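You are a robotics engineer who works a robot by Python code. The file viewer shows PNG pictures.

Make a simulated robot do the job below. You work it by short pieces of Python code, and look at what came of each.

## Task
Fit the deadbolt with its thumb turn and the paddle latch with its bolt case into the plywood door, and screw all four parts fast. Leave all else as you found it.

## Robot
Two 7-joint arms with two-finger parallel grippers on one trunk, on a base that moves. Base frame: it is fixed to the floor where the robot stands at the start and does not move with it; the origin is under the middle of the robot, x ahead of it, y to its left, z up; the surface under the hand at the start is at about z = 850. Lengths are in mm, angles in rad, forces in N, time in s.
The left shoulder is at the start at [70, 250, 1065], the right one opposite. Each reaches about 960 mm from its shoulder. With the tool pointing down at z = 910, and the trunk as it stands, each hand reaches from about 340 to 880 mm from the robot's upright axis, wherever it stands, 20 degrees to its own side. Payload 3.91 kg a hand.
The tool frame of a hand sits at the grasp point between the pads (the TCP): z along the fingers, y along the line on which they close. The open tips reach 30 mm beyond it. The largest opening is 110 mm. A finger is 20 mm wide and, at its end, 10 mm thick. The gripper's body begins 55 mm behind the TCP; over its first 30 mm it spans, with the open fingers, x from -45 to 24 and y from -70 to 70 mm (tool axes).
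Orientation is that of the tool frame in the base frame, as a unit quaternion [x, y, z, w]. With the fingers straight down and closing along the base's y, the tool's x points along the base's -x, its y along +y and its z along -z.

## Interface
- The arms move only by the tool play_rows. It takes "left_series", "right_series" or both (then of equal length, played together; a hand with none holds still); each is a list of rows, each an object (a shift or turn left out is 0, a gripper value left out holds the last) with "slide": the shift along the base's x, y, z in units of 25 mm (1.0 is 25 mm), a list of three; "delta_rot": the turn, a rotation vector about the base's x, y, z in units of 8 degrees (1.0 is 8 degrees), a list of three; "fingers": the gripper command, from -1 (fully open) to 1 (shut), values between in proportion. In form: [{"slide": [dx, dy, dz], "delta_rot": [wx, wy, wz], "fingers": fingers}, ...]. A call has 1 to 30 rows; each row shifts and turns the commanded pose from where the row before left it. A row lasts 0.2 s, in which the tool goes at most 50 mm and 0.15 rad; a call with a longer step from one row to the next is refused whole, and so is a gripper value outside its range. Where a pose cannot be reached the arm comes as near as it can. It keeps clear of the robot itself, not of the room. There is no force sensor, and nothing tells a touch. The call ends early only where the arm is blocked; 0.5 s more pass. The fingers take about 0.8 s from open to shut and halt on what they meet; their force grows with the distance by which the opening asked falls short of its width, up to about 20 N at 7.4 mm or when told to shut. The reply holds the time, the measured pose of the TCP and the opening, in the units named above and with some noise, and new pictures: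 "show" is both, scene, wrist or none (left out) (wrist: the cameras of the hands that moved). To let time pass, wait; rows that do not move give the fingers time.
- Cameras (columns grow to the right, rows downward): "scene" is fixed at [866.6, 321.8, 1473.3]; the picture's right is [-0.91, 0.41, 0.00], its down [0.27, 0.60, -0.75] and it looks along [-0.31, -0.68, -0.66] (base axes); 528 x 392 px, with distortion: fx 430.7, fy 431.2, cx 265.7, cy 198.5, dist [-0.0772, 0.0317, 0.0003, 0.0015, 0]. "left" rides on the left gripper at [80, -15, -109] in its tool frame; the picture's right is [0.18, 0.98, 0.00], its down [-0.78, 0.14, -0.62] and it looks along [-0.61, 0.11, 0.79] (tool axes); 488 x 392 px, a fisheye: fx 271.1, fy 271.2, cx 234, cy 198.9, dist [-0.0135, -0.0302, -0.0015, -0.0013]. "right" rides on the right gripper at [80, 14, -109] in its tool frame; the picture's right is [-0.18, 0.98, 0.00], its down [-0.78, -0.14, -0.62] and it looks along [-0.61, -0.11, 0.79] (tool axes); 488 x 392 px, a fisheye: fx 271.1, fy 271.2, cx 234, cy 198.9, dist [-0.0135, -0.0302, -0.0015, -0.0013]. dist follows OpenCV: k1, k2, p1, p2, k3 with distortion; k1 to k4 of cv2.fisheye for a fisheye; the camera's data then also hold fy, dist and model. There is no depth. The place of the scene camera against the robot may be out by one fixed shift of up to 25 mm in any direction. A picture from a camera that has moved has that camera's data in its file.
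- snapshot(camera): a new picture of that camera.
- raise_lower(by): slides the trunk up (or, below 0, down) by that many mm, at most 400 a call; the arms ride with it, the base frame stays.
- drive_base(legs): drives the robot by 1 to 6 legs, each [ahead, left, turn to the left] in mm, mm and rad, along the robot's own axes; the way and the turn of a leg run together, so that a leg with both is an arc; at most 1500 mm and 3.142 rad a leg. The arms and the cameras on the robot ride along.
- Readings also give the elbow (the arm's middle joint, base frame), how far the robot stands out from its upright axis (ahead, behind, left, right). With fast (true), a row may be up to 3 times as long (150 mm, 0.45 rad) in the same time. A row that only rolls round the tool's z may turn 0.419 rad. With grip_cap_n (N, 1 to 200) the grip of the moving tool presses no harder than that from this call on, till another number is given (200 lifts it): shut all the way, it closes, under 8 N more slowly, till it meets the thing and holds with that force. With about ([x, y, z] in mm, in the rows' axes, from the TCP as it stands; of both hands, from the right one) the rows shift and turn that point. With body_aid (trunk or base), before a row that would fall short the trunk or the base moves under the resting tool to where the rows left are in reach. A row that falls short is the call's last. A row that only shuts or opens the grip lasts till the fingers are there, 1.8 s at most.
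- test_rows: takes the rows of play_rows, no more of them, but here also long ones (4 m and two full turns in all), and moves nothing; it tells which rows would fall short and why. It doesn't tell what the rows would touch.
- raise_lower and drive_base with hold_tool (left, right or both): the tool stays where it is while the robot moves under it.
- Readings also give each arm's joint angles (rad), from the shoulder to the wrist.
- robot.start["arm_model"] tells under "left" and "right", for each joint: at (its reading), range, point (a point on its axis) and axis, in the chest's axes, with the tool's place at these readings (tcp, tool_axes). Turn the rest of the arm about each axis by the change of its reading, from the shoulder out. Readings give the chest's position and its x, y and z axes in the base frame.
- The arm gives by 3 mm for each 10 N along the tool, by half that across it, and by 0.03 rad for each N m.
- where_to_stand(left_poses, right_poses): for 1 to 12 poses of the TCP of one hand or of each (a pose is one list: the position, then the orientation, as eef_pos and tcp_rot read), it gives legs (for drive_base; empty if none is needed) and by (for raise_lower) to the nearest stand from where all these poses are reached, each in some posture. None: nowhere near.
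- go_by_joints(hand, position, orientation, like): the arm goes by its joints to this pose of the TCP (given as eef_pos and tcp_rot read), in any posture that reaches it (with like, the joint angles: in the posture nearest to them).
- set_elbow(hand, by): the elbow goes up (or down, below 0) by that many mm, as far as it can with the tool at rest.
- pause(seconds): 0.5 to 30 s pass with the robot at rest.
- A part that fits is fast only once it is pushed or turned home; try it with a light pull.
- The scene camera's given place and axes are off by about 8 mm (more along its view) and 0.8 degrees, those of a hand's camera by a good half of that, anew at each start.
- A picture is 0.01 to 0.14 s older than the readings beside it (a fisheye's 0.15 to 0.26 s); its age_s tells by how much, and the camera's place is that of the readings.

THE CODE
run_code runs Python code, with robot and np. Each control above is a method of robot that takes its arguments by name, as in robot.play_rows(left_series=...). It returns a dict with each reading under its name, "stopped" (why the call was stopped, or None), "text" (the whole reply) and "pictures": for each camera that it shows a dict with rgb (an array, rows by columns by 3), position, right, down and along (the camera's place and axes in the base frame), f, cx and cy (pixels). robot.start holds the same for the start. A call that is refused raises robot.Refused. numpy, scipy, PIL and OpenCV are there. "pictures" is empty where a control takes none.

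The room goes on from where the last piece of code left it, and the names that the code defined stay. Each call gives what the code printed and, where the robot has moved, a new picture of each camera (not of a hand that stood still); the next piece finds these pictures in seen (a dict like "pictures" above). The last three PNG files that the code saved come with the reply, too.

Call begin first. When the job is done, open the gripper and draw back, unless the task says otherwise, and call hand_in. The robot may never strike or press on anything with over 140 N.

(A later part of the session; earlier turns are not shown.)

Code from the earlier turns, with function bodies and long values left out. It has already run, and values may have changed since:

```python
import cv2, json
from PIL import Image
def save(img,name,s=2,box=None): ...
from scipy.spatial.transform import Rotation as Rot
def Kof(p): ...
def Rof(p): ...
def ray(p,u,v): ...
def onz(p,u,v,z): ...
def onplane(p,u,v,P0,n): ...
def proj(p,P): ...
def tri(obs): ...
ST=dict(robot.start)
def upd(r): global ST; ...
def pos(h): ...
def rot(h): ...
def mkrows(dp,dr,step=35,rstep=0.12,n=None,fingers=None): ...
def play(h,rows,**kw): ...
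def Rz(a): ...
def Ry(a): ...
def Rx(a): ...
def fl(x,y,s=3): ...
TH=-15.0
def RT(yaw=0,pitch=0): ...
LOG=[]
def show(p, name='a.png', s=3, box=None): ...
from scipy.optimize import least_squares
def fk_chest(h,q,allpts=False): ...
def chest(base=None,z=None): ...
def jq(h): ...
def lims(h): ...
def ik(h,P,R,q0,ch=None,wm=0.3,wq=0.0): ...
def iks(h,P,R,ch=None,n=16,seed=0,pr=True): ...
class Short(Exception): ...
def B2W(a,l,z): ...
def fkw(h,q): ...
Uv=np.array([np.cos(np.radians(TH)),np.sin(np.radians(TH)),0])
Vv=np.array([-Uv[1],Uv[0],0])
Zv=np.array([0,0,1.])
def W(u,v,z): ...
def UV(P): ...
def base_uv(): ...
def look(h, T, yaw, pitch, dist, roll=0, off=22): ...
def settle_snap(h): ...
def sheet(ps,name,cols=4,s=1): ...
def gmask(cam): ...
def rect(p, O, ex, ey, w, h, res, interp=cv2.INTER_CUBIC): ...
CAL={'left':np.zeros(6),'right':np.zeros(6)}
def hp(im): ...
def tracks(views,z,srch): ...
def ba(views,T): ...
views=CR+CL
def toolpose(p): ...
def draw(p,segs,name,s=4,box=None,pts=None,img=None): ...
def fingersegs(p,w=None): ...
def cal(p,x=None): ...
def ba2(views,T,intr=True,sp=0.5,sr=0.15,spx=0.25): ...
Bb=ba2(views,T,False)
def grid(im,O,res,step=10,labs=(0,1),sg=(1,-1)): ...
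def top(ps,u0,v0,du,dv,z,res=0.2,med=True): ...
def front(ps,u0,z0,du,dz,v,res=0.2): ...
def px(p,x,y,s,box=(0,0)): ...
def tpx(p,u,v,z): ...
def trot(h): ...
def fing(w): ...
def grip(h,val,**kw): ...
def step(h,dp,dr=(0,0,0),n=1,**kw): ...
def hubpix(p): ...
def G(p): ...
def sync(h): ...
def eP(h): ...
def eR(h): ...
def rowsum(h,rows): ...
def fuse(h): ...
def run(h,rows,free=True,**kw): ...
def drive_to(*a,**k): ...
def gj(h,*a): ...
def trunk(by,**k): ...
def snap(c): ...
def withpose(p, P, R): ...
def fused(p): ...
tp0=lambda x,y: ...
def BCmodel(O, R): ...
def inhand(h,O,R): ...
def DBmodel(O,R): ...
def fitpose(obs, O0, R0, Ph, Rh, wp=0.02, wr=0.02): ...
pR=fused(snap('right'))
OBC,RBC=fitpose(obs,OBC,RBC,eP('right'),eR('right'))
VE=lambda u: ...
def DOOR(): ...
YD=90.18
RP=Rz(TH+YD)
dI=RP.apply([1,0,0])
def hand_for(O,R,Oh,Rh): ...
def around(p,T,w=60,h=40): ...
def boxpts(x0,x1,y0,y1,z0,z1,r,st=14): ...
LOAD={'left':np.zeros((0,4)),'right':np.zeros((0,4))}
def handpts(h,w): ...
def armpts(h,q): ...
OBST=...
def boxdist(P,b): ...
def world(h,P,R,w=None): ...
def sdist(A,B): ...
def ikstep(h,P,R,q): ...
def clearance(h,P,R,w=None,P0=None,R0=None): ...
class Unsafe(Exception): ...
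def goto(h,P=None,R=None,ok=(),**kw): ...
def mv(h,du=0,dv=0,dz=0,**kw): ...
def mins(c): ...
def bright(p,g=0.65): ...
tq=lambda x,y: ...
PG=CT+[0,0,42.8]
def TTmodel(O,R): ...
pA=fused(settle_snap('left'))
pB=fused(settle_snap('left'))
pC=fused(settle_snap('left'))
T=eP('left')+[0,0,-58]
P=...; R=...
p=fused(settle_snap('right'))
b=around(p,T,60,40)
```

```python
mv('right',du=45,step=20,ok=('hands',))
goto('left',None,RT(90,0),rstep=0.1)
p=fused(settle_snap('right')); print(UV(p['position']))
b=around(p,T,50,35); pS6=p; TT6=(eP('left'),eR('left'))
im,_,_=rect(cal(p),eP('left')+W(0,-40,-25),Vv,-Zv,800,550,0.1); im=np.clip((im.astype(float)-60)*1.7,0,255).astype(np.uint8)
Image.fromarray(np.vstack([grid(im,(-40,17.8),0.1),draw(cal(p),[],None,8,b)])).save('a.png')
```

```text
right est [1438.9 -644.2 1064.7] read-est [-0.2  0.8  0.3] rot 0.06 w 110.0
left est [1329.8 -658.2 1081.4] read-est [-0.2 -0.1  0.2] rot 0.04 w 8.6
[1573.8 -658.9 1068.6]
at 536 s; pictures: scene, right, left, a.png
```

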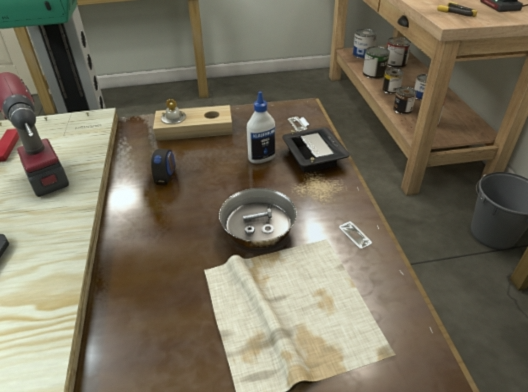

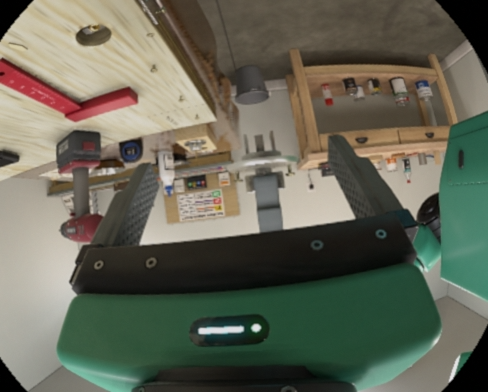

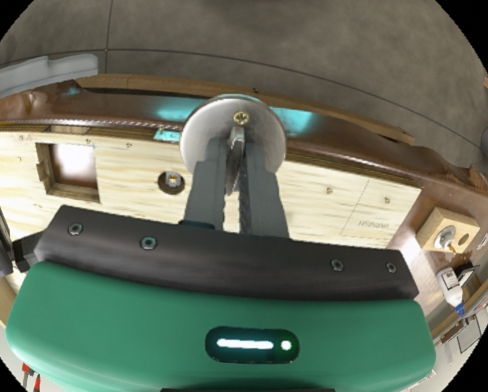

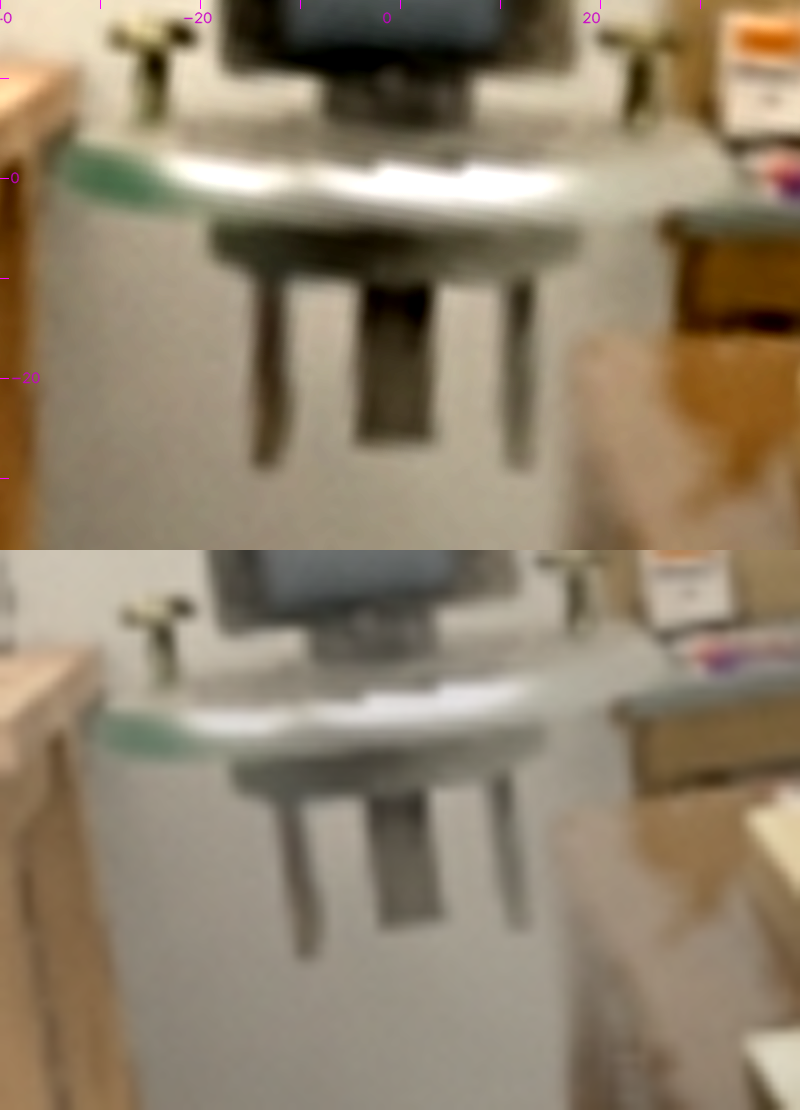

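```python
MO=W(1150,-230,885.5); MRES=0.6; MW,MH=1000,590
st=[]
for k,p in enumerate(views):
    x=CAL[p['cam']]+np.r_[Bb[2][k,:3]*0.5,Bb[2][k,3:]*np.radians(0.15)]
    c=cal(p,x); im,mk,uv=rect(c,MO,Uv,-Vv,MW,MH,MRES)
    jj,ii=np.meshgrid(np.arange(MW),np.arange(MH)); PP=MO+Uv*(jj[...,None]*MRES)-Vv*(ii[...,None]*MRES)
    d=PP-c['position']; dist=np.linalg.norm(d,axis=2); q_=dist/(-d[...,2]/dist)**0.7
    im=im.astype(np.float32); im[(mk==0)|(q_>520)]=np.nan; st.append(im)
MOS=np.nanmedian(st,0); MVAL=(~np.isnan(MOS[...,0])).astype(np.uint8); MOS=np.nan_to_num(MOS,nan=200).astype(np.uint8)
def hp2(im):
    g=cv2.cvtColor(im,cv2.COLOR_RGB2LAB).astype(np.float32); g=g[...,0]-1.0*g[...,2]
    return cv2.GaussianBlur(g,(0,0),1.3)-cv2.GaussianBlur(g,(0,0),9)
MH_=hp2(MOS)
def m2p(u,v): return int((u-1150)/MRES),int((-230-v)/MRES)
FM=MVAL.copy()*255
for (u0,u1,v0,v1) in [(1190,1445,-350,-412),(1190,1255,-350,-512),(1500,1628,-452,-560),(1366,1414,-489,-537),(1150,1750,-572,-600),(1150,1200,-230,-350),(1240,1300,-550,-600)]:
    a=m2p(u0,v0);b_=m2p(u1,v1); FM[max(a[1],0):b_[1],max(a[0],0):b_[0]]=0
HW=13
FP=cv2.goodFeaturesToTrack(MH_,400,0.004,12,mask=cv2.erode(FM,np.ones((2*HW-3,)*2,np.uint8),borderValue=0),blockSize=15)[:,0].astype(int)
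print(len(FP))
def localize(p,extra=None,sr=0.15,pr=True,srch=7):
    # returns picture with corrected pose (door frame) and the shift of the tool (world)
    c=cal(p); im,mk,_=rect(c,MO,Uv,-Vv,MW,MH,MRES); H=hp2(im); X=[];U_=[];Wt=[]
    for x,y in FP:
        x0,y0,x1,y1=x-HW-srch,y-HW-srch,x+HW+srch+1,y+HW+srch+1
        if x0<0 or y0<0 or x1>MW or y1>MH or mk[y-HW:y+HW+1,x-HW:x+HW+1].min()==0: continue
        cc=cv2.matchTemplate(H[y0:y1,x0:x1],MH_[y-HW:y+HW+1,x-HW:x+HW+1],cv2.TM_CCOEFF_NORMED); _,mx,_,(a,b)=cv2.minMaxLoc(cc)
        if mx<0.75 or a in(0,2*srch) or b in(0,2*srch): continue
        hxx=-(cc[b,a-1]-2*mx+cc[b,a+1]); hyy=-(cc[b-1,a]-2*mx+cc[b+1,a])
        dx=(cc[b,a+1]-cc[b,a-1])/(2*hxx); dy=(cc[b+1,a]-cc[b-1,a])/(2*hyy)
        X.append(MO+Uv*x*MRES-Vv*y*MRES); U_.append(MO+Uv*(x+a-srch+dx)*MRES-Vv*(y+b-srch+dy)*MRES); Wt.append(np.sqrt(np.array([hxx,hyy])/(1.03-mx))/MRES*0.8)
    if len(X)<5: print('localize: few',len(X)); return c,np.zeros(3)
    X=np.array(X);U_=np.array(U_);Wt=np.array(Wt); o=c['position']; D=U_-o; Pt=toolpose(p)[0]
    def f(x):
        R=Rot.from_rotvec(np.radians(x[3:])); o2=Pt+x[:3]+R.apply(o-Pt); d=R.apply(D); Y=o2+d*((885.5-o2[2])/d[:,2])[:,None]
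        return np.r_[(UV(Y-X)[:,:2]*Wt).ravel(),x[:3]/2.5,x[3:]/sr]
    s=least_squares(f,np.zeros(6),loss='soft_l1'); sd=np.sqrt(np.diag(np.linalg.inv(s.jac.T@s.jac)))
    R=Rot.from_rotvec(np.radians(s.x[3:])); q=dict(c); q['position']=Pt+s.x[:3]+R.apply(o-Pt); q['right'],q['down'],q['along']=(R.as_matrix()@Rof(c)).T
    q['tool']=(Pt+s.x[:3],R*toolpose(p)[1])
    if pr: print('loc',p['cam'],'n',len(X),'shift',np.round(UV(s.x[:3]),2).tolist(),'rot',np.round(UV(s.x[3:]),2).tolist(),'sd',np.round(sd[:3],2).tolist(),'rms %.2f'%np.sqrt(np.mean(s.fun[:-6]**2)))
    return q,s.x[:3]
vis=MOS.copy()
for x,y in FP: cv2.circle(vis,(int(x),int(y)),2,(255,0,255),-1)
Image.fromarray(vis).save('b.png')
goto('left',None,RT(0.18,0),rstep=0.1)
goto('right',W(1560,-640,1060),RT(150,45),step=25,ok=('hands',))
goto('left',W(1389.8,-513.3,1010),RT(0.18,0),step=20)
goto('left',W(1389.8,-513.3,962),RT(0.18,0),step=12)
p=fused(settle_snap('left')); q_,sh=localize(p); print(UV(q_['tool'][0]))
draw(q_,DOOR()+TTmodel(q_['tool'][0]+q_['tool'][1].apply([0,0,42.8]),Rz(TH+.18)),'a.png',5,(110,150,400,360));
```

```text
400
left est [1329.7 -658.4 1081.4] read-est [-0. -0.  0.] rot 0.02 w 8.6
right est [1561.2 -640.4 1060.5] read-est [ 0.8 -0.3  0.4] rot 0.06 w 110.0
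left est [1390.2 -514.1 1009.5] read-est [ 0.2 -0.4 -0.2] rot 0.05 w 8.6
UNSAFE left {'door': np.float64(3.0), 'square': np.float64(-9.5)}
Traceback (most recent call last):
  File "code82", line 48, in <module>
    goto('left',W(1389.8,-513.3,962),RT(0.18,0),step=12)
    ~~~~^^^^^^^^^^^^^^^^^^^^^^^^^^^^^^^^^^^^^^^^^^^^^^^^
  File "code62", line 46, in goto
    if bad: print('UNSAFE',h,bad); raise Unsafe()
                                   ^^^^^^^^^^^^^^
Unsafe
at 544 s; pictures: scene, right, left, b.png
```

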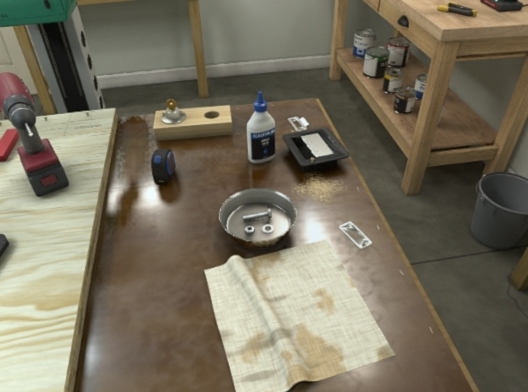

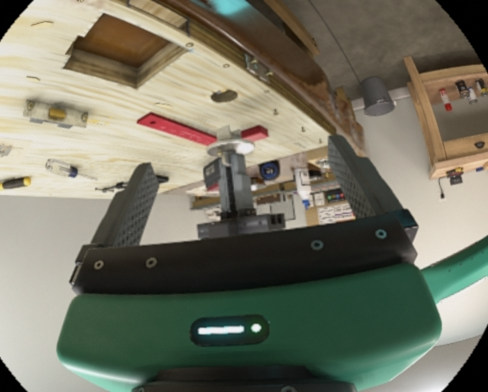

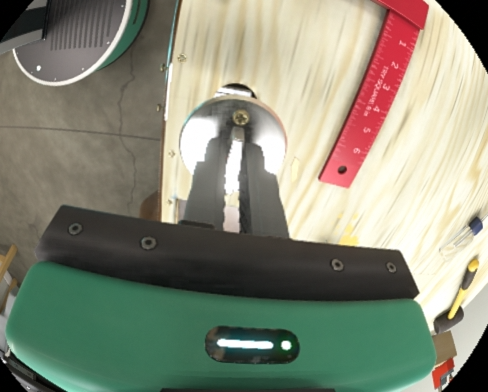

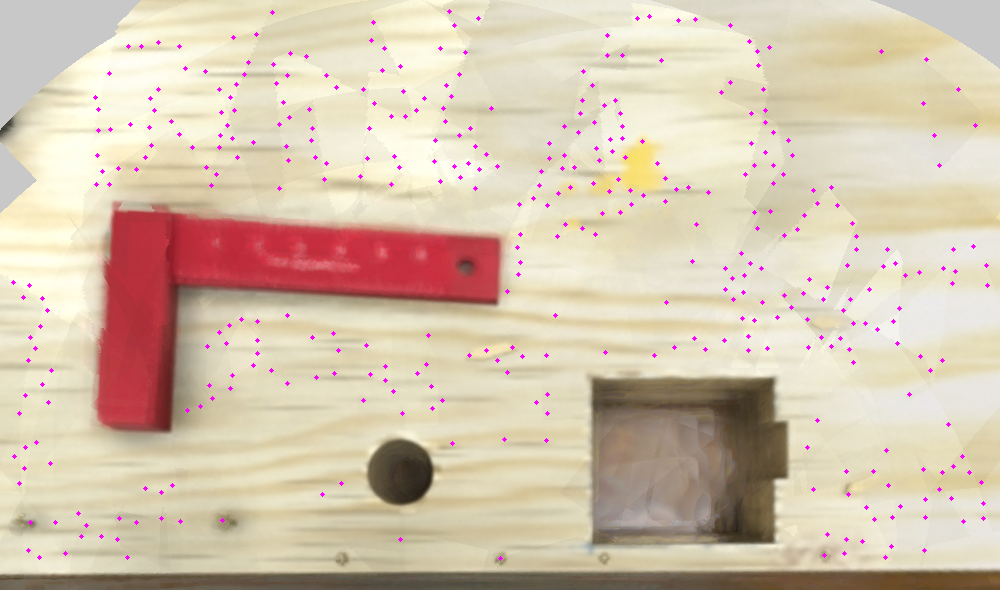

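```python
OBST['square']=(1205,1452,-414,-350,885,892); OBST['stock']=(1205,1256,-492,-350,885,905)
def hp2(im,mk=None):
    g=cv2.cvtColor(im,cv2.COLOR_RGB2LAB).astype(np.float32); g=g[...,0]-1.0*g[...,2]
    m=np.ones_like(g) if mk is None else (mk>0).astype(np.float32)
    m=m*(g>-40)+1e-4
    return cv2.GaussianBlur(g,(0,0),1.3)-cv2.GaussianBlur(g*m,(0,0),9)/cv2.GaussianBlur(m,(0,0),9)
hs=[]
for im in st:
    mk=~np.isnan(im[...,0]); h_=hp2(np.nan_to_num(im,nan=200).astype(np.uint8),mk); h_[cv2.erode(mk.astype(np.uint8),np.ones((9,9),np.uint8))==0]=np.nan; hs.append(h_)
cnt=(~np.isnan(hs)).sum(0); MH_=np.nan_to_num(np.nanmean(np.clip(hs,-40,40),0)).astype(np.float32)
FM[cnt<4]=0
FP=cv2.goodFeaturesToTrack(MH_,300,0.002,12,mask=cv2.erode(FM,np.ones((2*HW-3,)*2,np.uint8),borderValue=0),blockSize=15)[:,0].astype(int)
FP=np.vstack([FP,[m2p(1355,-563),m2p(1512,-564),m2p(1450,-563)]])
goto('left',W(1389.8,-513.3,962),RT(0.18,0),step=12,ok=('door',))
p=fused(settle_snap('left')); q_,sh=localize(p); print(UV(q_['tool'][0]))
draw(q_,DOOR()+TTmodel(q_['tool'][0]+q_['tool'][1].apply([0,0,42.8]),Rz(TH+.18)),'a.png',5,(110,150,400,360));
for p in LOG[-12:-1]:
    if p['cam']=='left' and p['base'][0]>850: localize(p)
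```

```text
left est [1389.  -513.5  961.9] read-est [-1.  -0.2 -0.2] rot 0.21 w 8.6
loc left n 64 shift [0.34, -0.04, 0.34] rot [0.08, -0.03, -0.02] sd [0.48, 0.17, 0.38] rms 0.30
[1389.4 -513.4  962.1]
loc left n 34 shift [-0.57, 0.48, -1.13] rot [-0.0, 0.01, -0.1] sd [0.45, 0.22, 0.49] rms 0.21
at 546 s; pictures: scene, left, a.png
```

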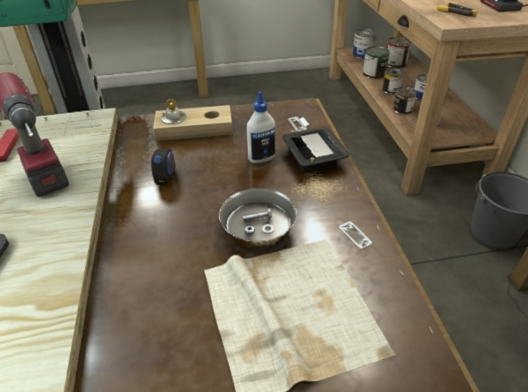

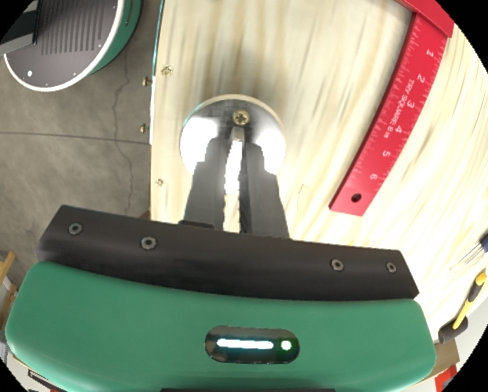

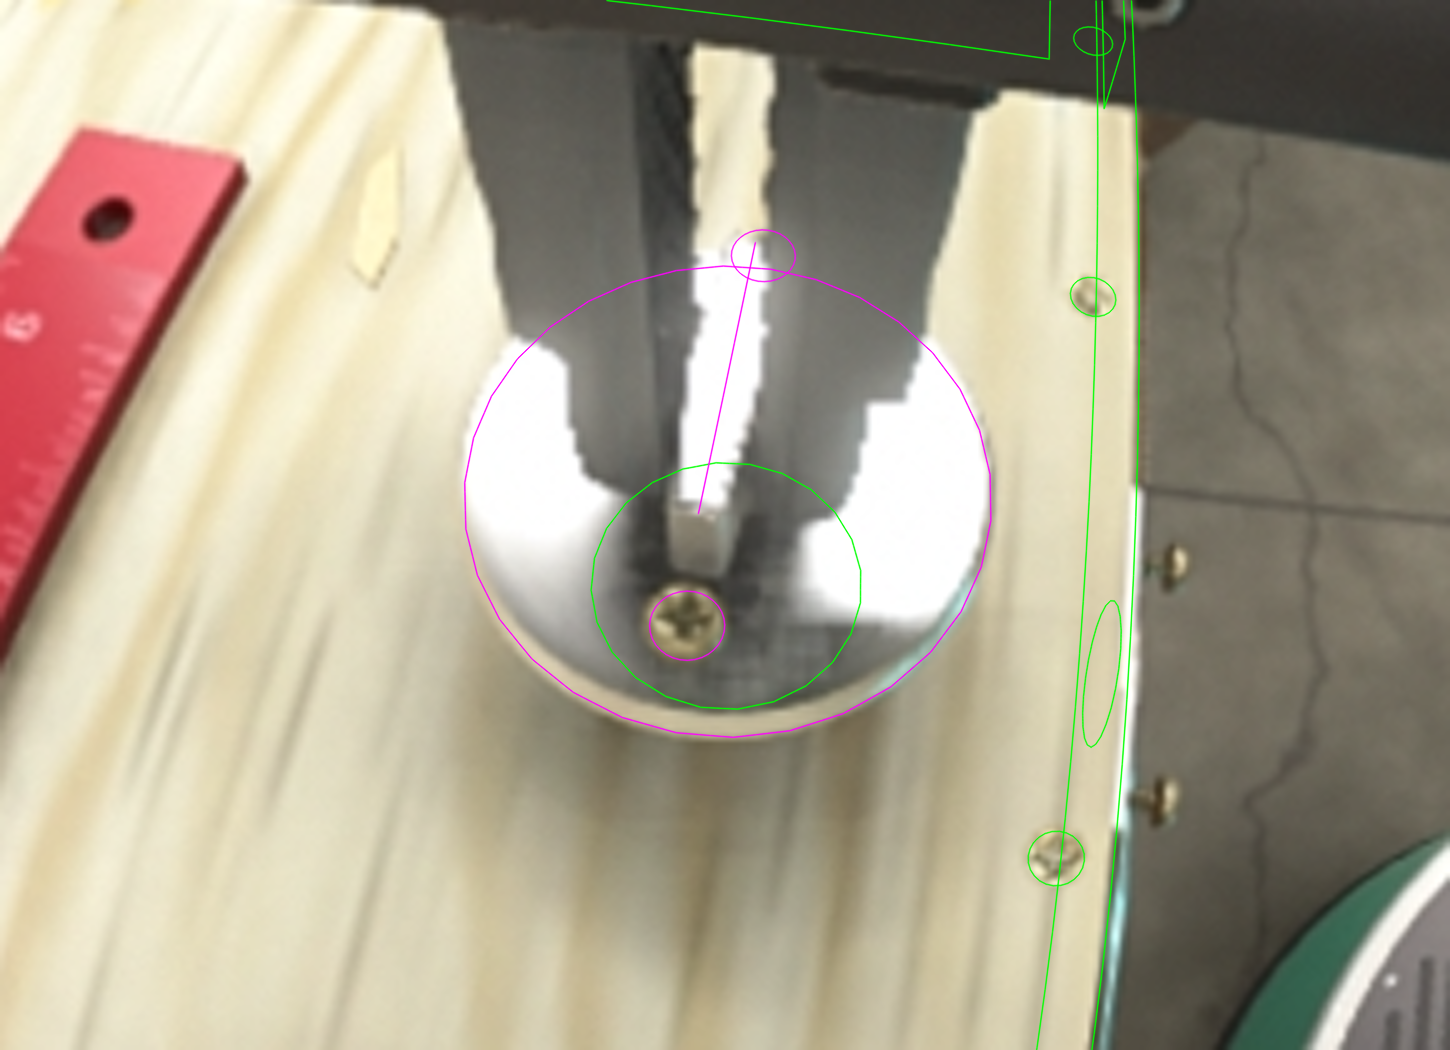

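```python
base_=eP('left')+W(0.4,0.3,0)
for z in (950,944,940,936,932,929):
    goto('left',np.r_[base_[:2],z],step=2,free=False,ok=('door',))
    if pos('left')[2]-z>2.0: print('push back'); break
p=fused(settle_snap('left')); q_,sh=localize(p); print(UV(q_['tool'][0]))
pr=fused(snap('right'))
draw(cal(pr),[],'a.png',9,around(pr,W(1390,-513,895),60,40));
```

```text
left est [1389.4 -513.2  950. ] read-est [0.2 0.6 0.3] rot 0.21 w 8.6
left est [1389.4 -513.2  944. ] read-est [ 0.1  0.3 -0. ] rot 0.21 w 8.6
left est [1389.4 -513.2  940. ] read-est [-0.2  0.6  2.9] rot 0.21 w 8.6
push back
loc left n 51 shift [0.44, 0.29, -0.35] rot [-0.01, 0.03, -0.06] sd [0.51, 0.18, 0.4] rms 0.41
[1389.8 -513.1  939.9]
at 550 s; pictures: scene, left, a.png
```

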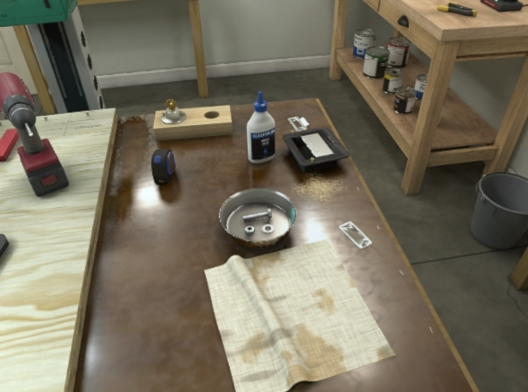

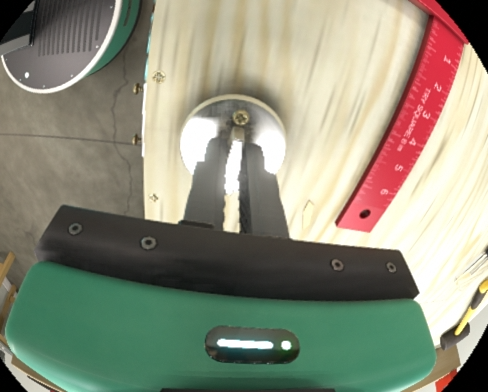

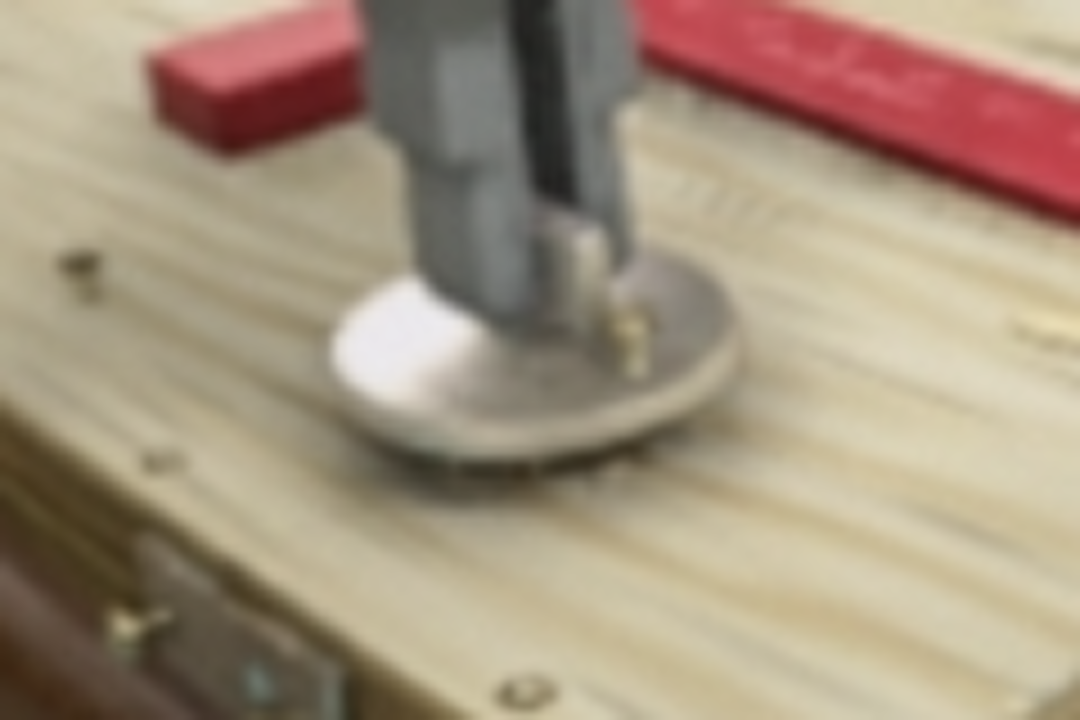

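```python
CH0=chest()
def fkp(h,ch=None):
    c,C=CH0 if ch is None else ch; return C@fk_chest(h,jq(h))[0]+c
f0=fkp('left')-eP('left')
for z in (937,934,931,929,927.5):
    goto('left',np.r_[base_[:2],z],step=1.5,free=False,ok=('door',))
    p=fused(settle_snap('left')); q_,sh=localize(p,pr=False); print('  vis',UV(q_['tool'][0]),'fk dev',UV(fkp('left')-eP('left')-f0))
    if q_['tool'][0][2]-z>2.0: print('push back'); break
pr=fused(snap('right'))
draw(cal(pr),[],'a.png',9,around(pr,W(1390,-513,895),60,40));
```

```text
left est [1389.4 -513.2  937. ] read-est [-0.6  0.9  0.6] rot 0.24 w 8.6
  vis [1389.5 -513.2  938.1] fk dev [-0.6  0.3 -0. ]
left est [1389.4 -513.2  934. ] read-est [-1.   0.7  0.8] rot 0.24 w 8.6
  vis [1389.7 -513.1  934.8] fk dev [0.6 0.1 0.3]
left est [1389.4 -513.2  931. ] read-est [0.  0.3 1.3] rot 0.24 w 8.6
  vis [1389.7 -513.   931.4] fk dev [ 0.1  0.1 -0.1]
left est [1389.4 -513.2  929. ] read-est [-1.1  1.2 -0.4] rot 0.24 w 8.6
  vis [1389.4 -513.1  928.9] fk dev [-0.7  0.8 -0.7]
left est [1389.4 -513.2  927.5] read-est [ 0.   0.6 -0.1] rot 0.24 w 8.6
  vis [1389.3 -513.1  927.9] fk dev [-0.4  0.2 -0.9]
at 556 s; pictures: scene, left, a.png
```

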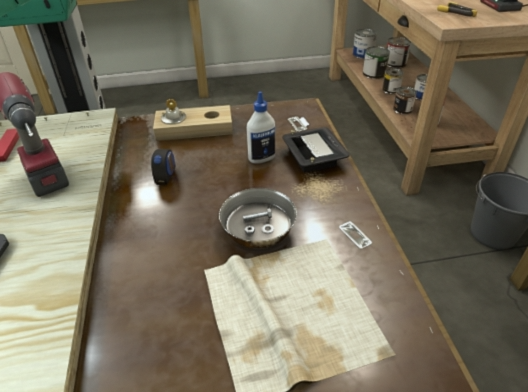

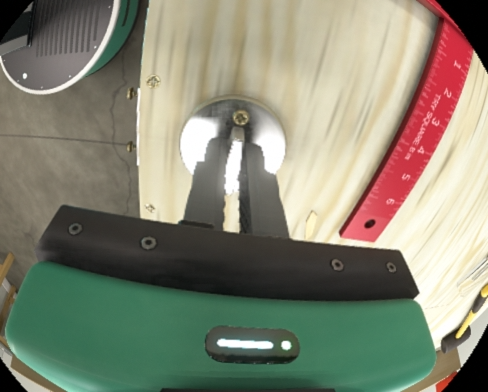

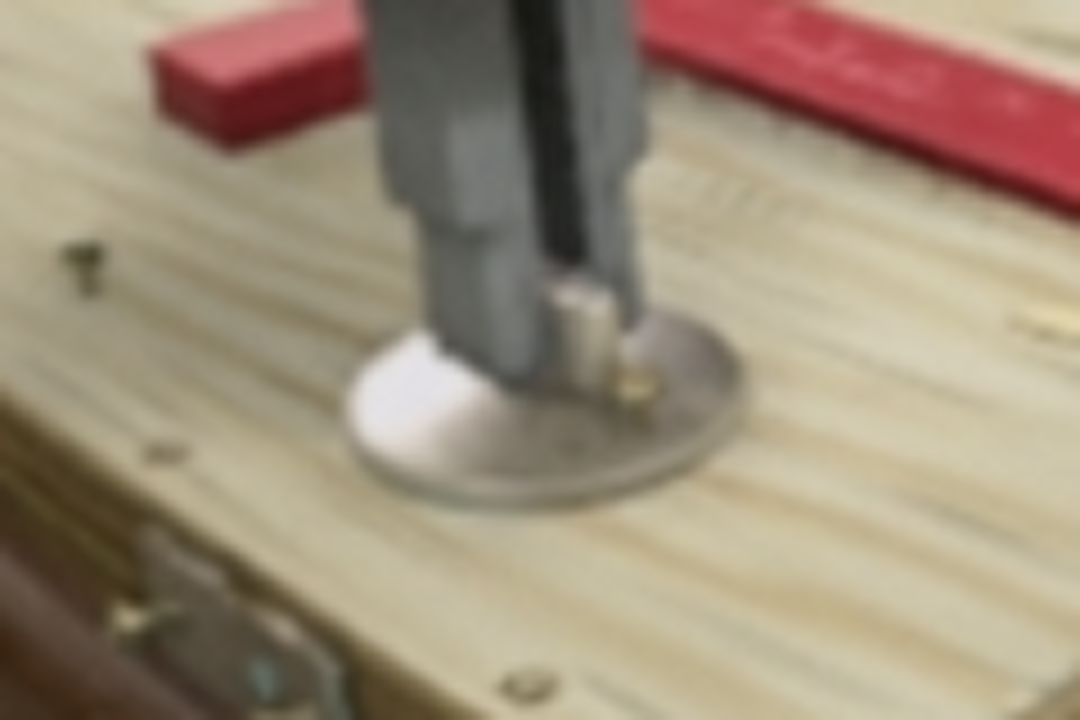

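```python
goto('left',np.r_[base_[:2],925.5],step=1.5,free=False,ok=('door',))
p=fused(settle_snap('left')); q_,sh=localize(p,pr=False); print('  vis',UV(q_['tool'][0]),'fk dev',UV(fkp('left')-eP('left')-f0))
goto('left',np.r_[base_[:2],927.5],step=1.5,free=False,ok=('door',))
grip('left',fing(30)); LOAD['left']=np.zeros((0,4))
mv('left',dz=60,step=12,ok=('door',))
OBST['thumb']=(1356,1424,-547,-479,885,914)
goto('left',W(1200,-600,1150),RT(45,0))
goto('right',W(1590,-500,1060),RT(90,10))
T=W(1590,-360,898)
BC2=[]
for yaw,pitch,dist,off in [(90,-22,215,25),(90,15,200,25)]:
    P,R=look('right',T,yaw,pitch,dist,0,off); goto('right',P,R)
    BC2.append(localize(fused(settle_snap('right')))[0])
Image.fromarray(top([BC2[0]],1520,-320,140,90,911,0.12)).save('a.png')
draw(BC2[1],[],'b.png',5,(130,180,370,320));
```

```text
UNSAFE left {'table': np.float64(2.5)}
Traceback (most recent call last):
  File "code86", line 1, in <module>
    goto('left',np.r_[base_[:2],925.5],step=1.5,free=False,ok=('door',))
    ~~~~^^^^^^^^^^^^^^^^^^^^^^^^^^^^^^^^^^^^^^^^^^^^^^^^^^^^^^^^^^^^^^^^
  File "code62", line 46, in goto
    if bad: print('UNSAFE',h,bad); raise Unsafe()
                                   ^^^^^^^^^^^^^^
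Unsafe
at 556 s; pictures: none, as the robot has not moved
```

```python
LOAD['left']=np.zeros((0,4))
goto('left',np.r_[base_[:2],925.5],step=1.5,free=False,ok=('door',))
p=fused(settle_snap('left')); q_,sh=localize(p,pr=False); print('  vis',UV(q_['tool'][0]),'fk dev',UV(fkp('left')-eP('left')-f0))
goto('left',np.r_[base_[:2],927.5],step=1.5,free=False,ok=('door',))
grip('left',fing(30))
mv('left',dz=60,step=12,ok=('door',))
OBST['thumb']=(1356,1424,-547,-479,885,914)
goto('left',W(1200,-600,1150),RT(45,0))
goto('right',W(1590,-500,1060),RT(90,10))
T=W(1590,-360,898)
BC2=[]
for yaw,pitch,dist,off in [(90,-22,215,25),(90,15,200,25)]:
    P,R=look('right',T,yaw,pitch,dist,0,off); goto('right',P,R)
    BC2.append(fused(settle_snap('right')))
Image.fromarray(top([BC2[0]],1520,-320,140,90,911,0.12)).save('a.png')
draw(cal(BC2[1]),[],'b.png',5,(130,180,370,320));
```

```text
left est [1389.4 -513.2  925.5] read-est [-0.1  0.6  1.8] rot 0.27 w 8.6
  vis [1389.4 -513.   927.7] fk dev [-0.4  0.3  1.1]
left est [1389.4 -513.2  927.5] read-est [ 0.   0.6 -0.2] rot 0.27 w 8.6
left width 29.9
left est [1389.5 -512.   987. ] read-est [ 0.1  1.3 -0.6] rot 0.07 w 29.9
left est [1200.1 -601.  1150.5] read-est [ 0.  -0.2  0.1] rot 0.04 w 29.9
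right est [1590.  -499.8 1059.3] read-est [ 0.   0.  -0.2] rot 0.04 w 110.0
STOP None ['right hand out of reach, approached as far as the arm can: row 6 (row 6: the arm is stretched; short by 29.0 mm and 0.087 rad)']
Traceback (most recent call last):
  File "code87", line 13, in <module>
    P,R=look('right',T,yaw,pitch,dist,0,off); goto('right',P,R)
                                              ~~~~^^^^^^^^^^^^^
  File "code62", line 47, in goto
    return _goto(h,P,R,**kw)
  File "code43", line 27, in goto
    r=run(h,mkrows(dp,dr,step,rstep,n),free,**kw)
  File "code43", line 20, in run
    print('STOP',r['stopped'],[l for l in r['text'].split('\n') if 'reach' in l or 'block' in l or 'stop' in l or 'back' in l]); sync(h); raise Short()
                                                                                                                                          ^^^^^^^^^^^^^
Short
at 567 s; pictures: scene, right, left
```

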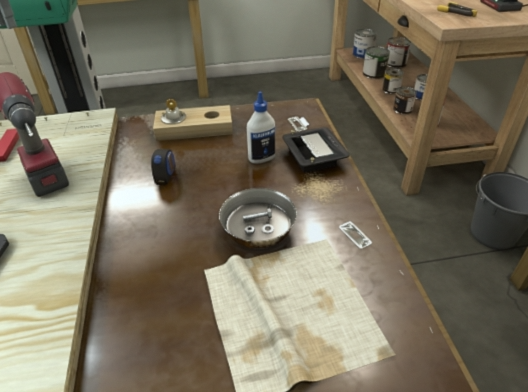

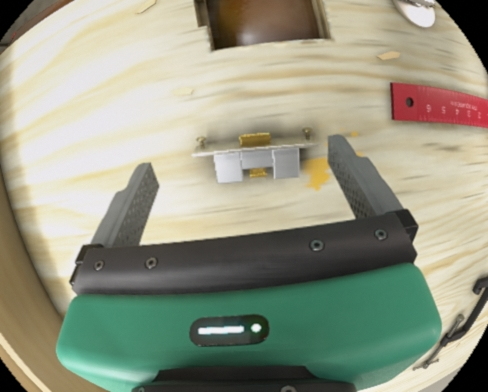

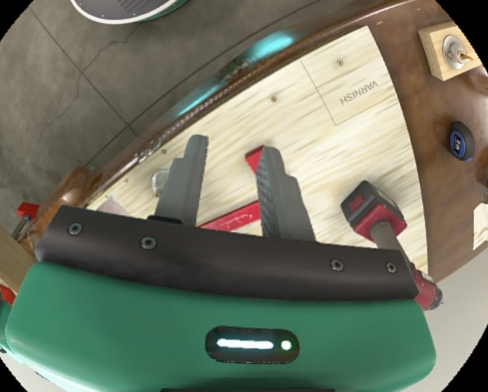

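```python
BC2=[fused(settle_snap('right'))]
P,R=look('right',T,90,15,200,0,25); goto('right',P,R); BC2.append(fused(settle_snap('right')))
Image.fromarray(top([BC2[0]],1520,-320,140,90,911,0.12)).save('a.png')
draw(cal(BC2[1]),[],'b.png',5,(130,180,370,320));
```

```text
right est [1603.7 -384.1  964.3] read-est [-0.2 -0.6 -1.3] rot 0.11 w 110.0
at 570 s; pictures: scene, right, a.png, b.png
```

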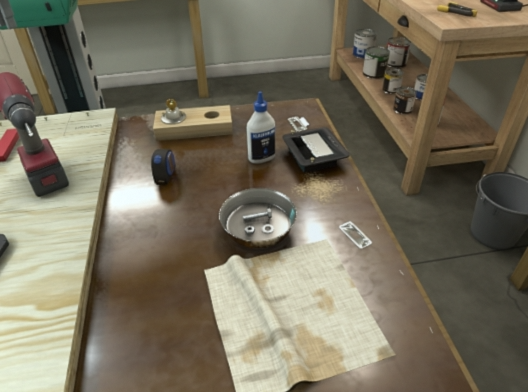

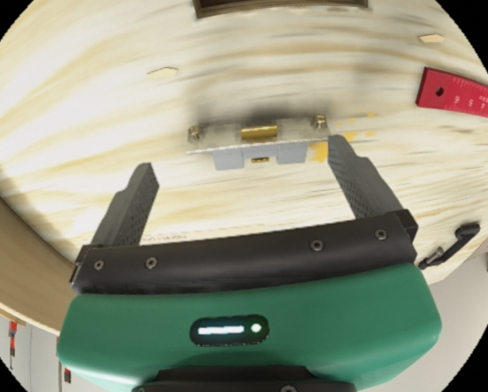

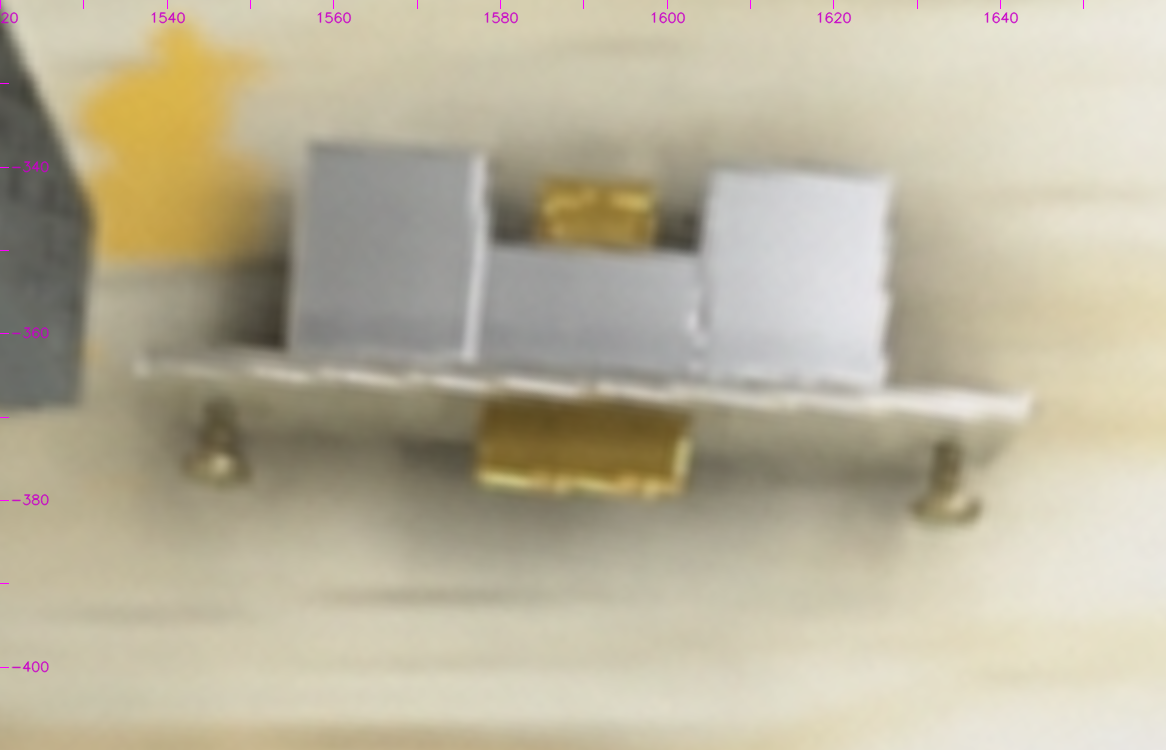

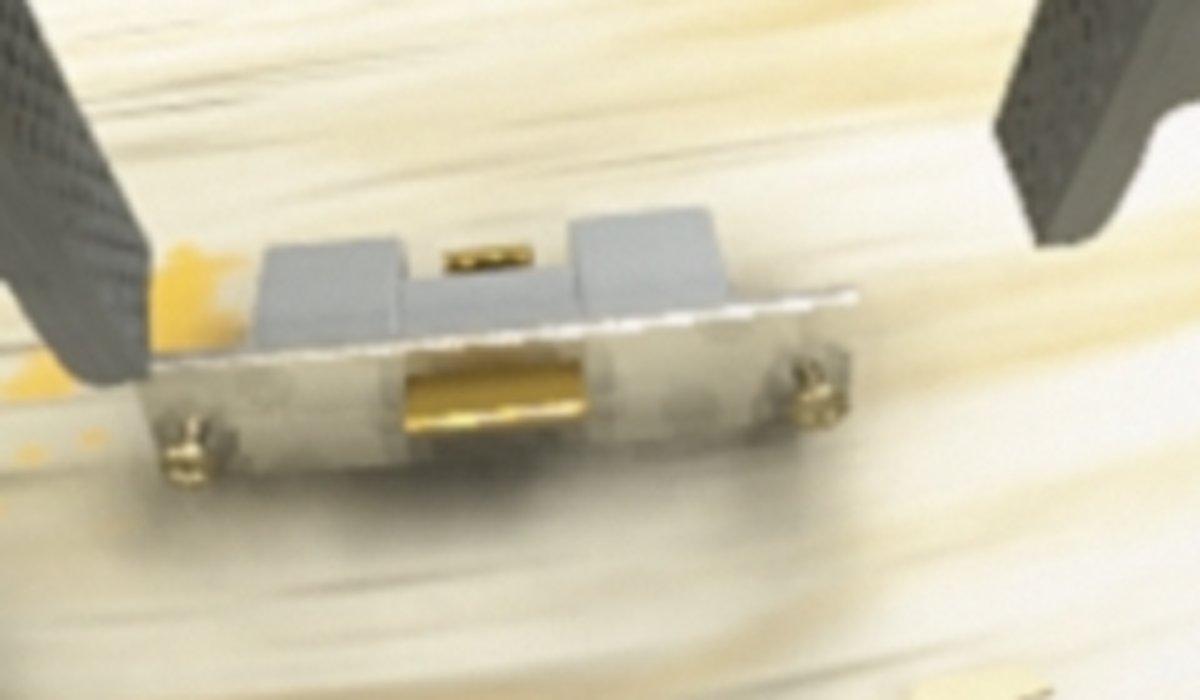

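```python
yawB=87.4; OB=W(1590.0,-366.1,911); RB=Rz(TH+yawB); RG=RT(yawB,-6.6)
Cf=OB+RB.apply([-3.0,0,-12.6]); PG=Cf+RG.apply([10.9,0,-19.1])
goto('right',PG+RG.apply([4,0,-45]),RG)
grip('right',fing(42))
goto('right',PG+RG.apply([3,0,-12]),RG,step=10)
p=fused(settle_snap('right'))
RBt=RB*Ry(6.6); OBb=Cf+RBt.apply([3,0,0])
draw(cal(p),BCmodel(OBb,RBt)+[(s,(0,255,255)) for s in fingersegs(p)],'a.png',6,(130,160,360,280));
```

```text
right est [1589.3 -376.7  963.3] read-est [-0.2 -0.2 -0.6] rot 0.19 w 110.0
right width 42.4
right est [1589.5 -379.6  931.3] read-est [ 0.2 -0.5  0.8] rot 0.12 w 42.4
at 574 s; pictures: scene, right, a.png
```

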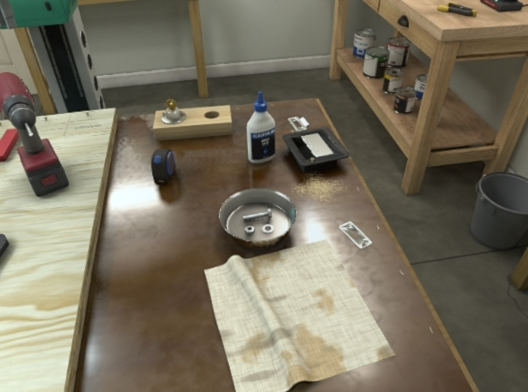

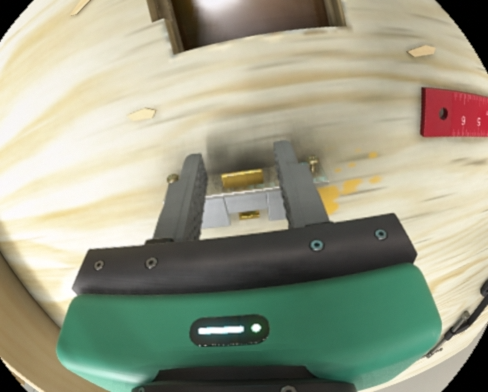

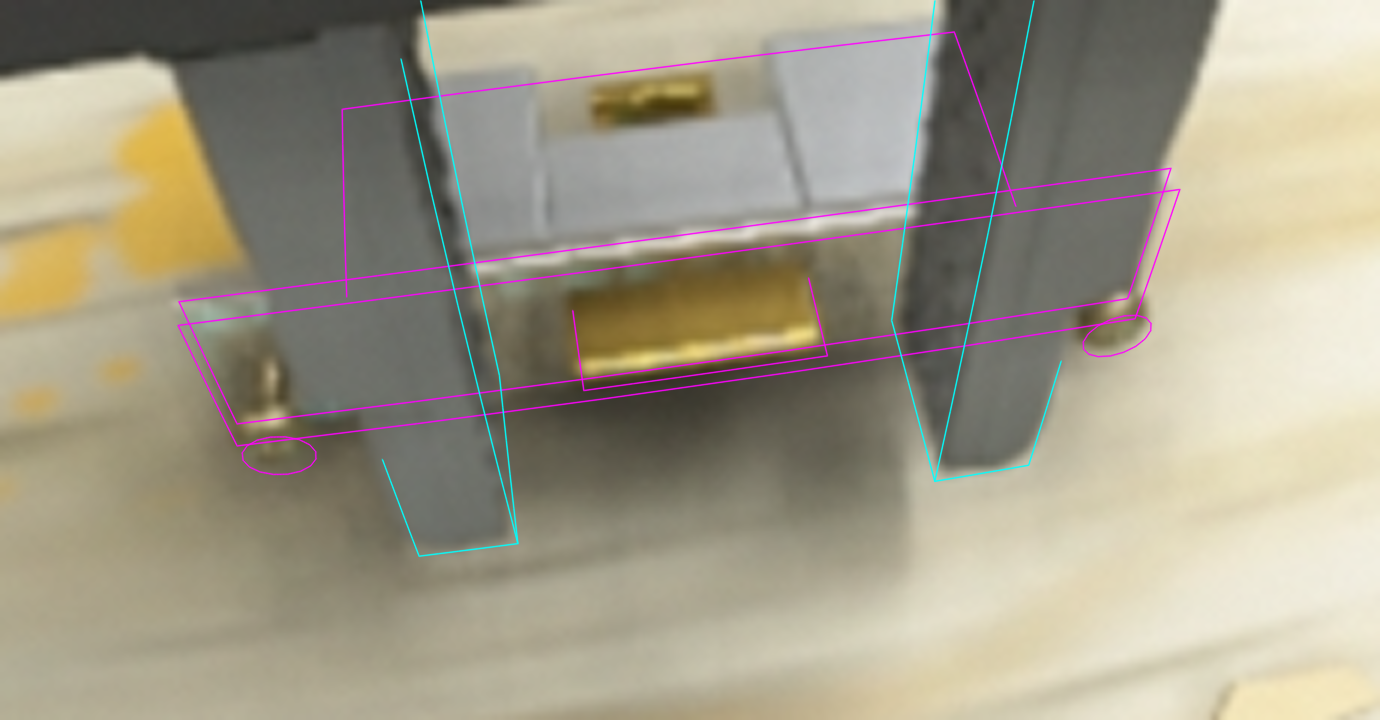

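```python
PG=PG+[0,0,1.3]+RG.apply([0,0.5,0])
goto('right',PG+RG.apply([3,0,0]),RG,step=5,ok=('door',))
goto('right',PG+RG.apply([-2,0,0]),RG,step=2,ok=('door',))
grip('right',1)
mv('right',dz=8,step=2,ok=('door',))
mv('right',dz=50,step=10)
pB2=fused(settle_snap('right')); print(ST['right_width'])
Image.fromarray(np.vstack([draw(cal(pR),[],None,6,(130,160,360,250)),draw(cal(pB2),[],None,6,(130,160,360,250))])).save('a.png')
```

```text
right est [1588.4 -381.   920.1] read-est [-1.1 -0.9 -0.3] rot 0.14 w 42.4
right est [1588.8 -375.7  919.6] read-est [-0.9 -0.1 -0.3] rot 0.12 w 42.4
right width 25.4
right est [1588.9 -375.7  927.7] read-est [0.6 0.1 0.5] rot 0.35 w 25.4
right est [1588.5 -375.7  978. ] read-est [-1.3  0.   0.8] rot 0.22 w 25.4
25.4
at 581 s; pictures: scene, right, a.png
```

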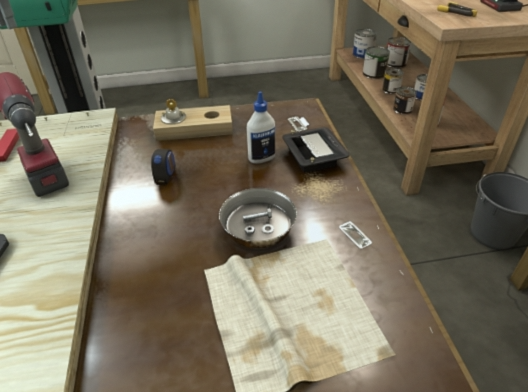

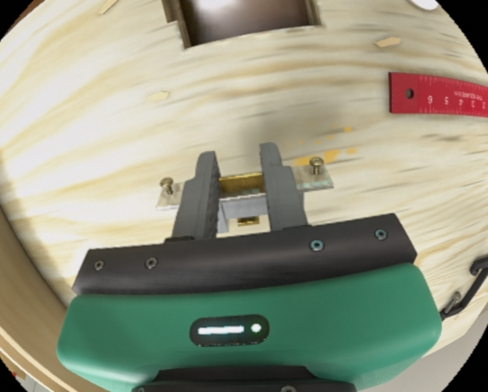

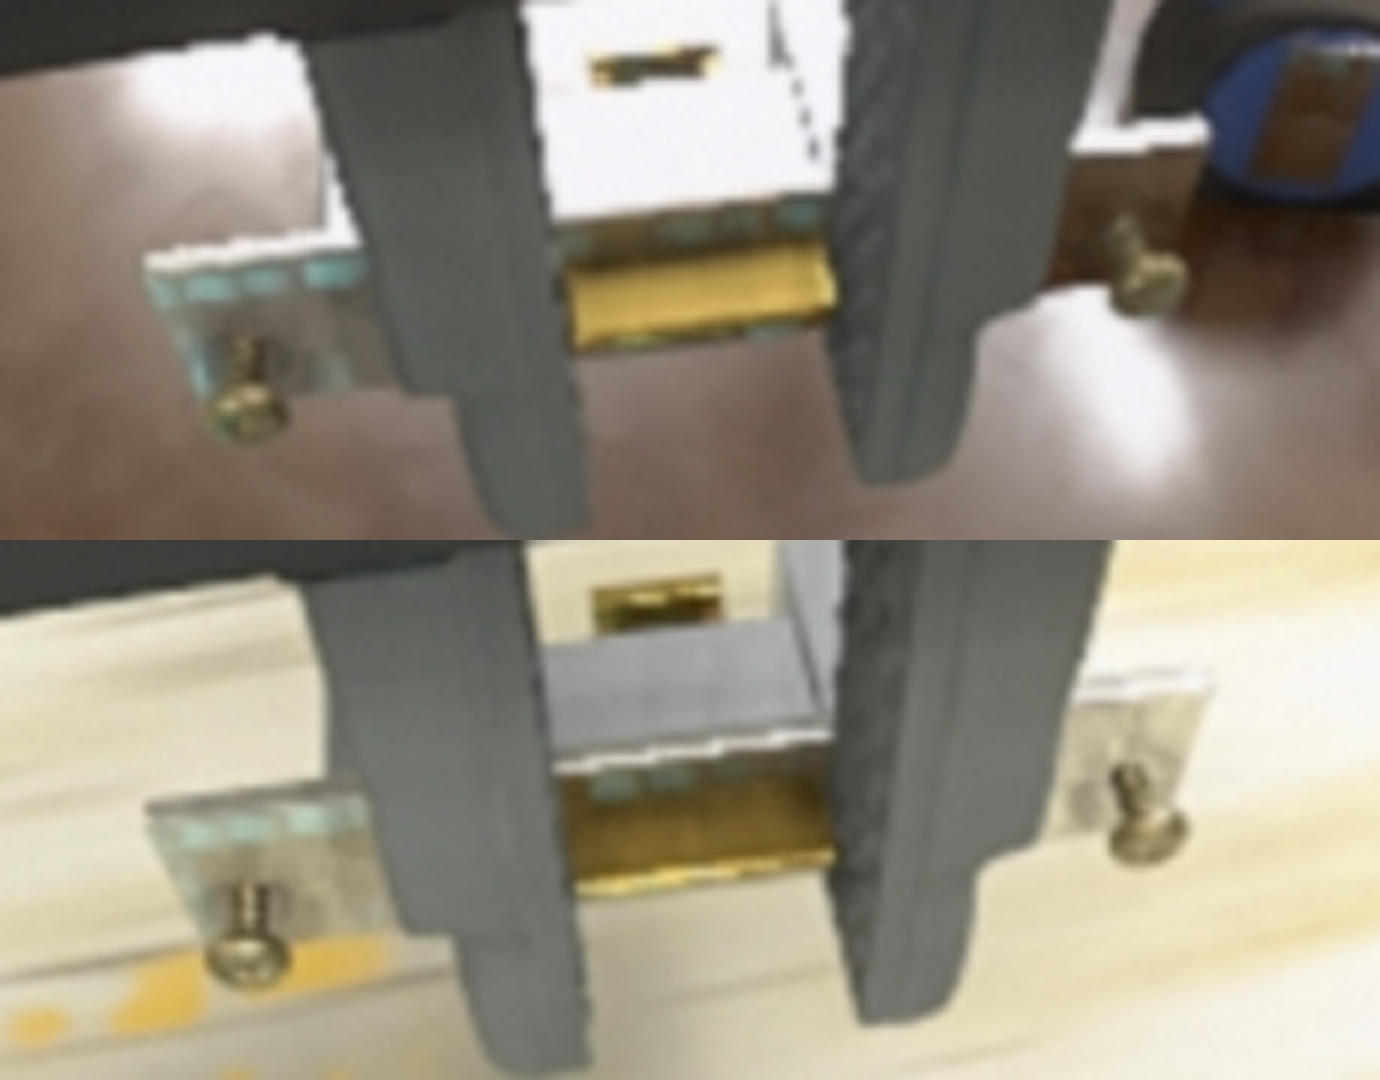

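```python
OBC=np.array([-14.3,0.0,19.9])
LOAD['right']=np.array([[x,y,20,13] for x in(-15,-30) for y in (-44,-22,0,22,44)],float)
HB=W(1560.0,VE(1560),867.8)
goto('right',W(1570,-560,990),RT(YD,0),step=20)
goto('right',W(1560,-640,960),RT(YD,0),step=20)
P,R=hand_for(HB-dI*(26.5+18),RP,OBC,RBC); print(UV(P))
goto('right',P,R,step=12,ok=('table','door'))
P,R=hand_for(HB-dI*(26.5+5),RP,OBC,RBC)
goto('right',P,R,step=6,ok=('table','door'))
pr=fused(settle_snap('right')); print(UV(ST['right_elbow']))
grip('left',1)
goto('left',W(1330,-650,1000),RT(58,30),step=25)
for P,R in [(W(1400,-635,900),RT(58,40)),(W(1385,-635,900),RT(58,40)),(W(1370,-635,900),RT(58,40))]:
    c=clearance('left',P,R); print(mins(c))
    if c['hands']>22: break
goto('left',P,R,step=15)
p=fused(settle_snap('left')); T=HB
b=around(p,T,70,35)
Image.fromarray(np.vstack([draw(cal(p),[],None,10,b,img=bright(p)),draw(cal(p),DOOR()+BCmodel(*inhand('right',OBC,RBC)),None,10,b,img=bright(p))])).save('a.png')
draw(cal(pr),DOOR()+BCmodel(*inhand('right',OBC,RBC)),'b.png',6,(120,145,370,250),img=bright(pr));
```

```text
right est [1569.2 -559.1  990.4] read-est [-0.5  0.6  0.3] rot 0.03 w 25.4
right est [1560.9 -641.2  960.6] read-est [ 1.  -1.3  0.6] rot 0.13 w 25.4
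[1560.1 -631.6  887.8]
right est [1560.  -631.6  887.5] read-est [-0.1 -0.  -0.5] rot 0.20 w 25.4
right est [1559.8 -618.3  887.8] read-est [-0.6  0.6 -0.1] rot 0.17 w 25.4
[1846.8 -827.3 1192.2]
left width 0.0
left est [1329.4 -649.9  999.9] read-est [-0.2  0.  -0. ] rot 0.02 w 0.0
{'hands': 44, 'table': 36, 'door': 35, 'thumb': 62}
left est [1400.5 -634.1  900.1] read-est [0.3 0.6 0.1] rot 0.09 w 0.0
at 595 s; pictures: scene, right, left, a.png, b.png
```

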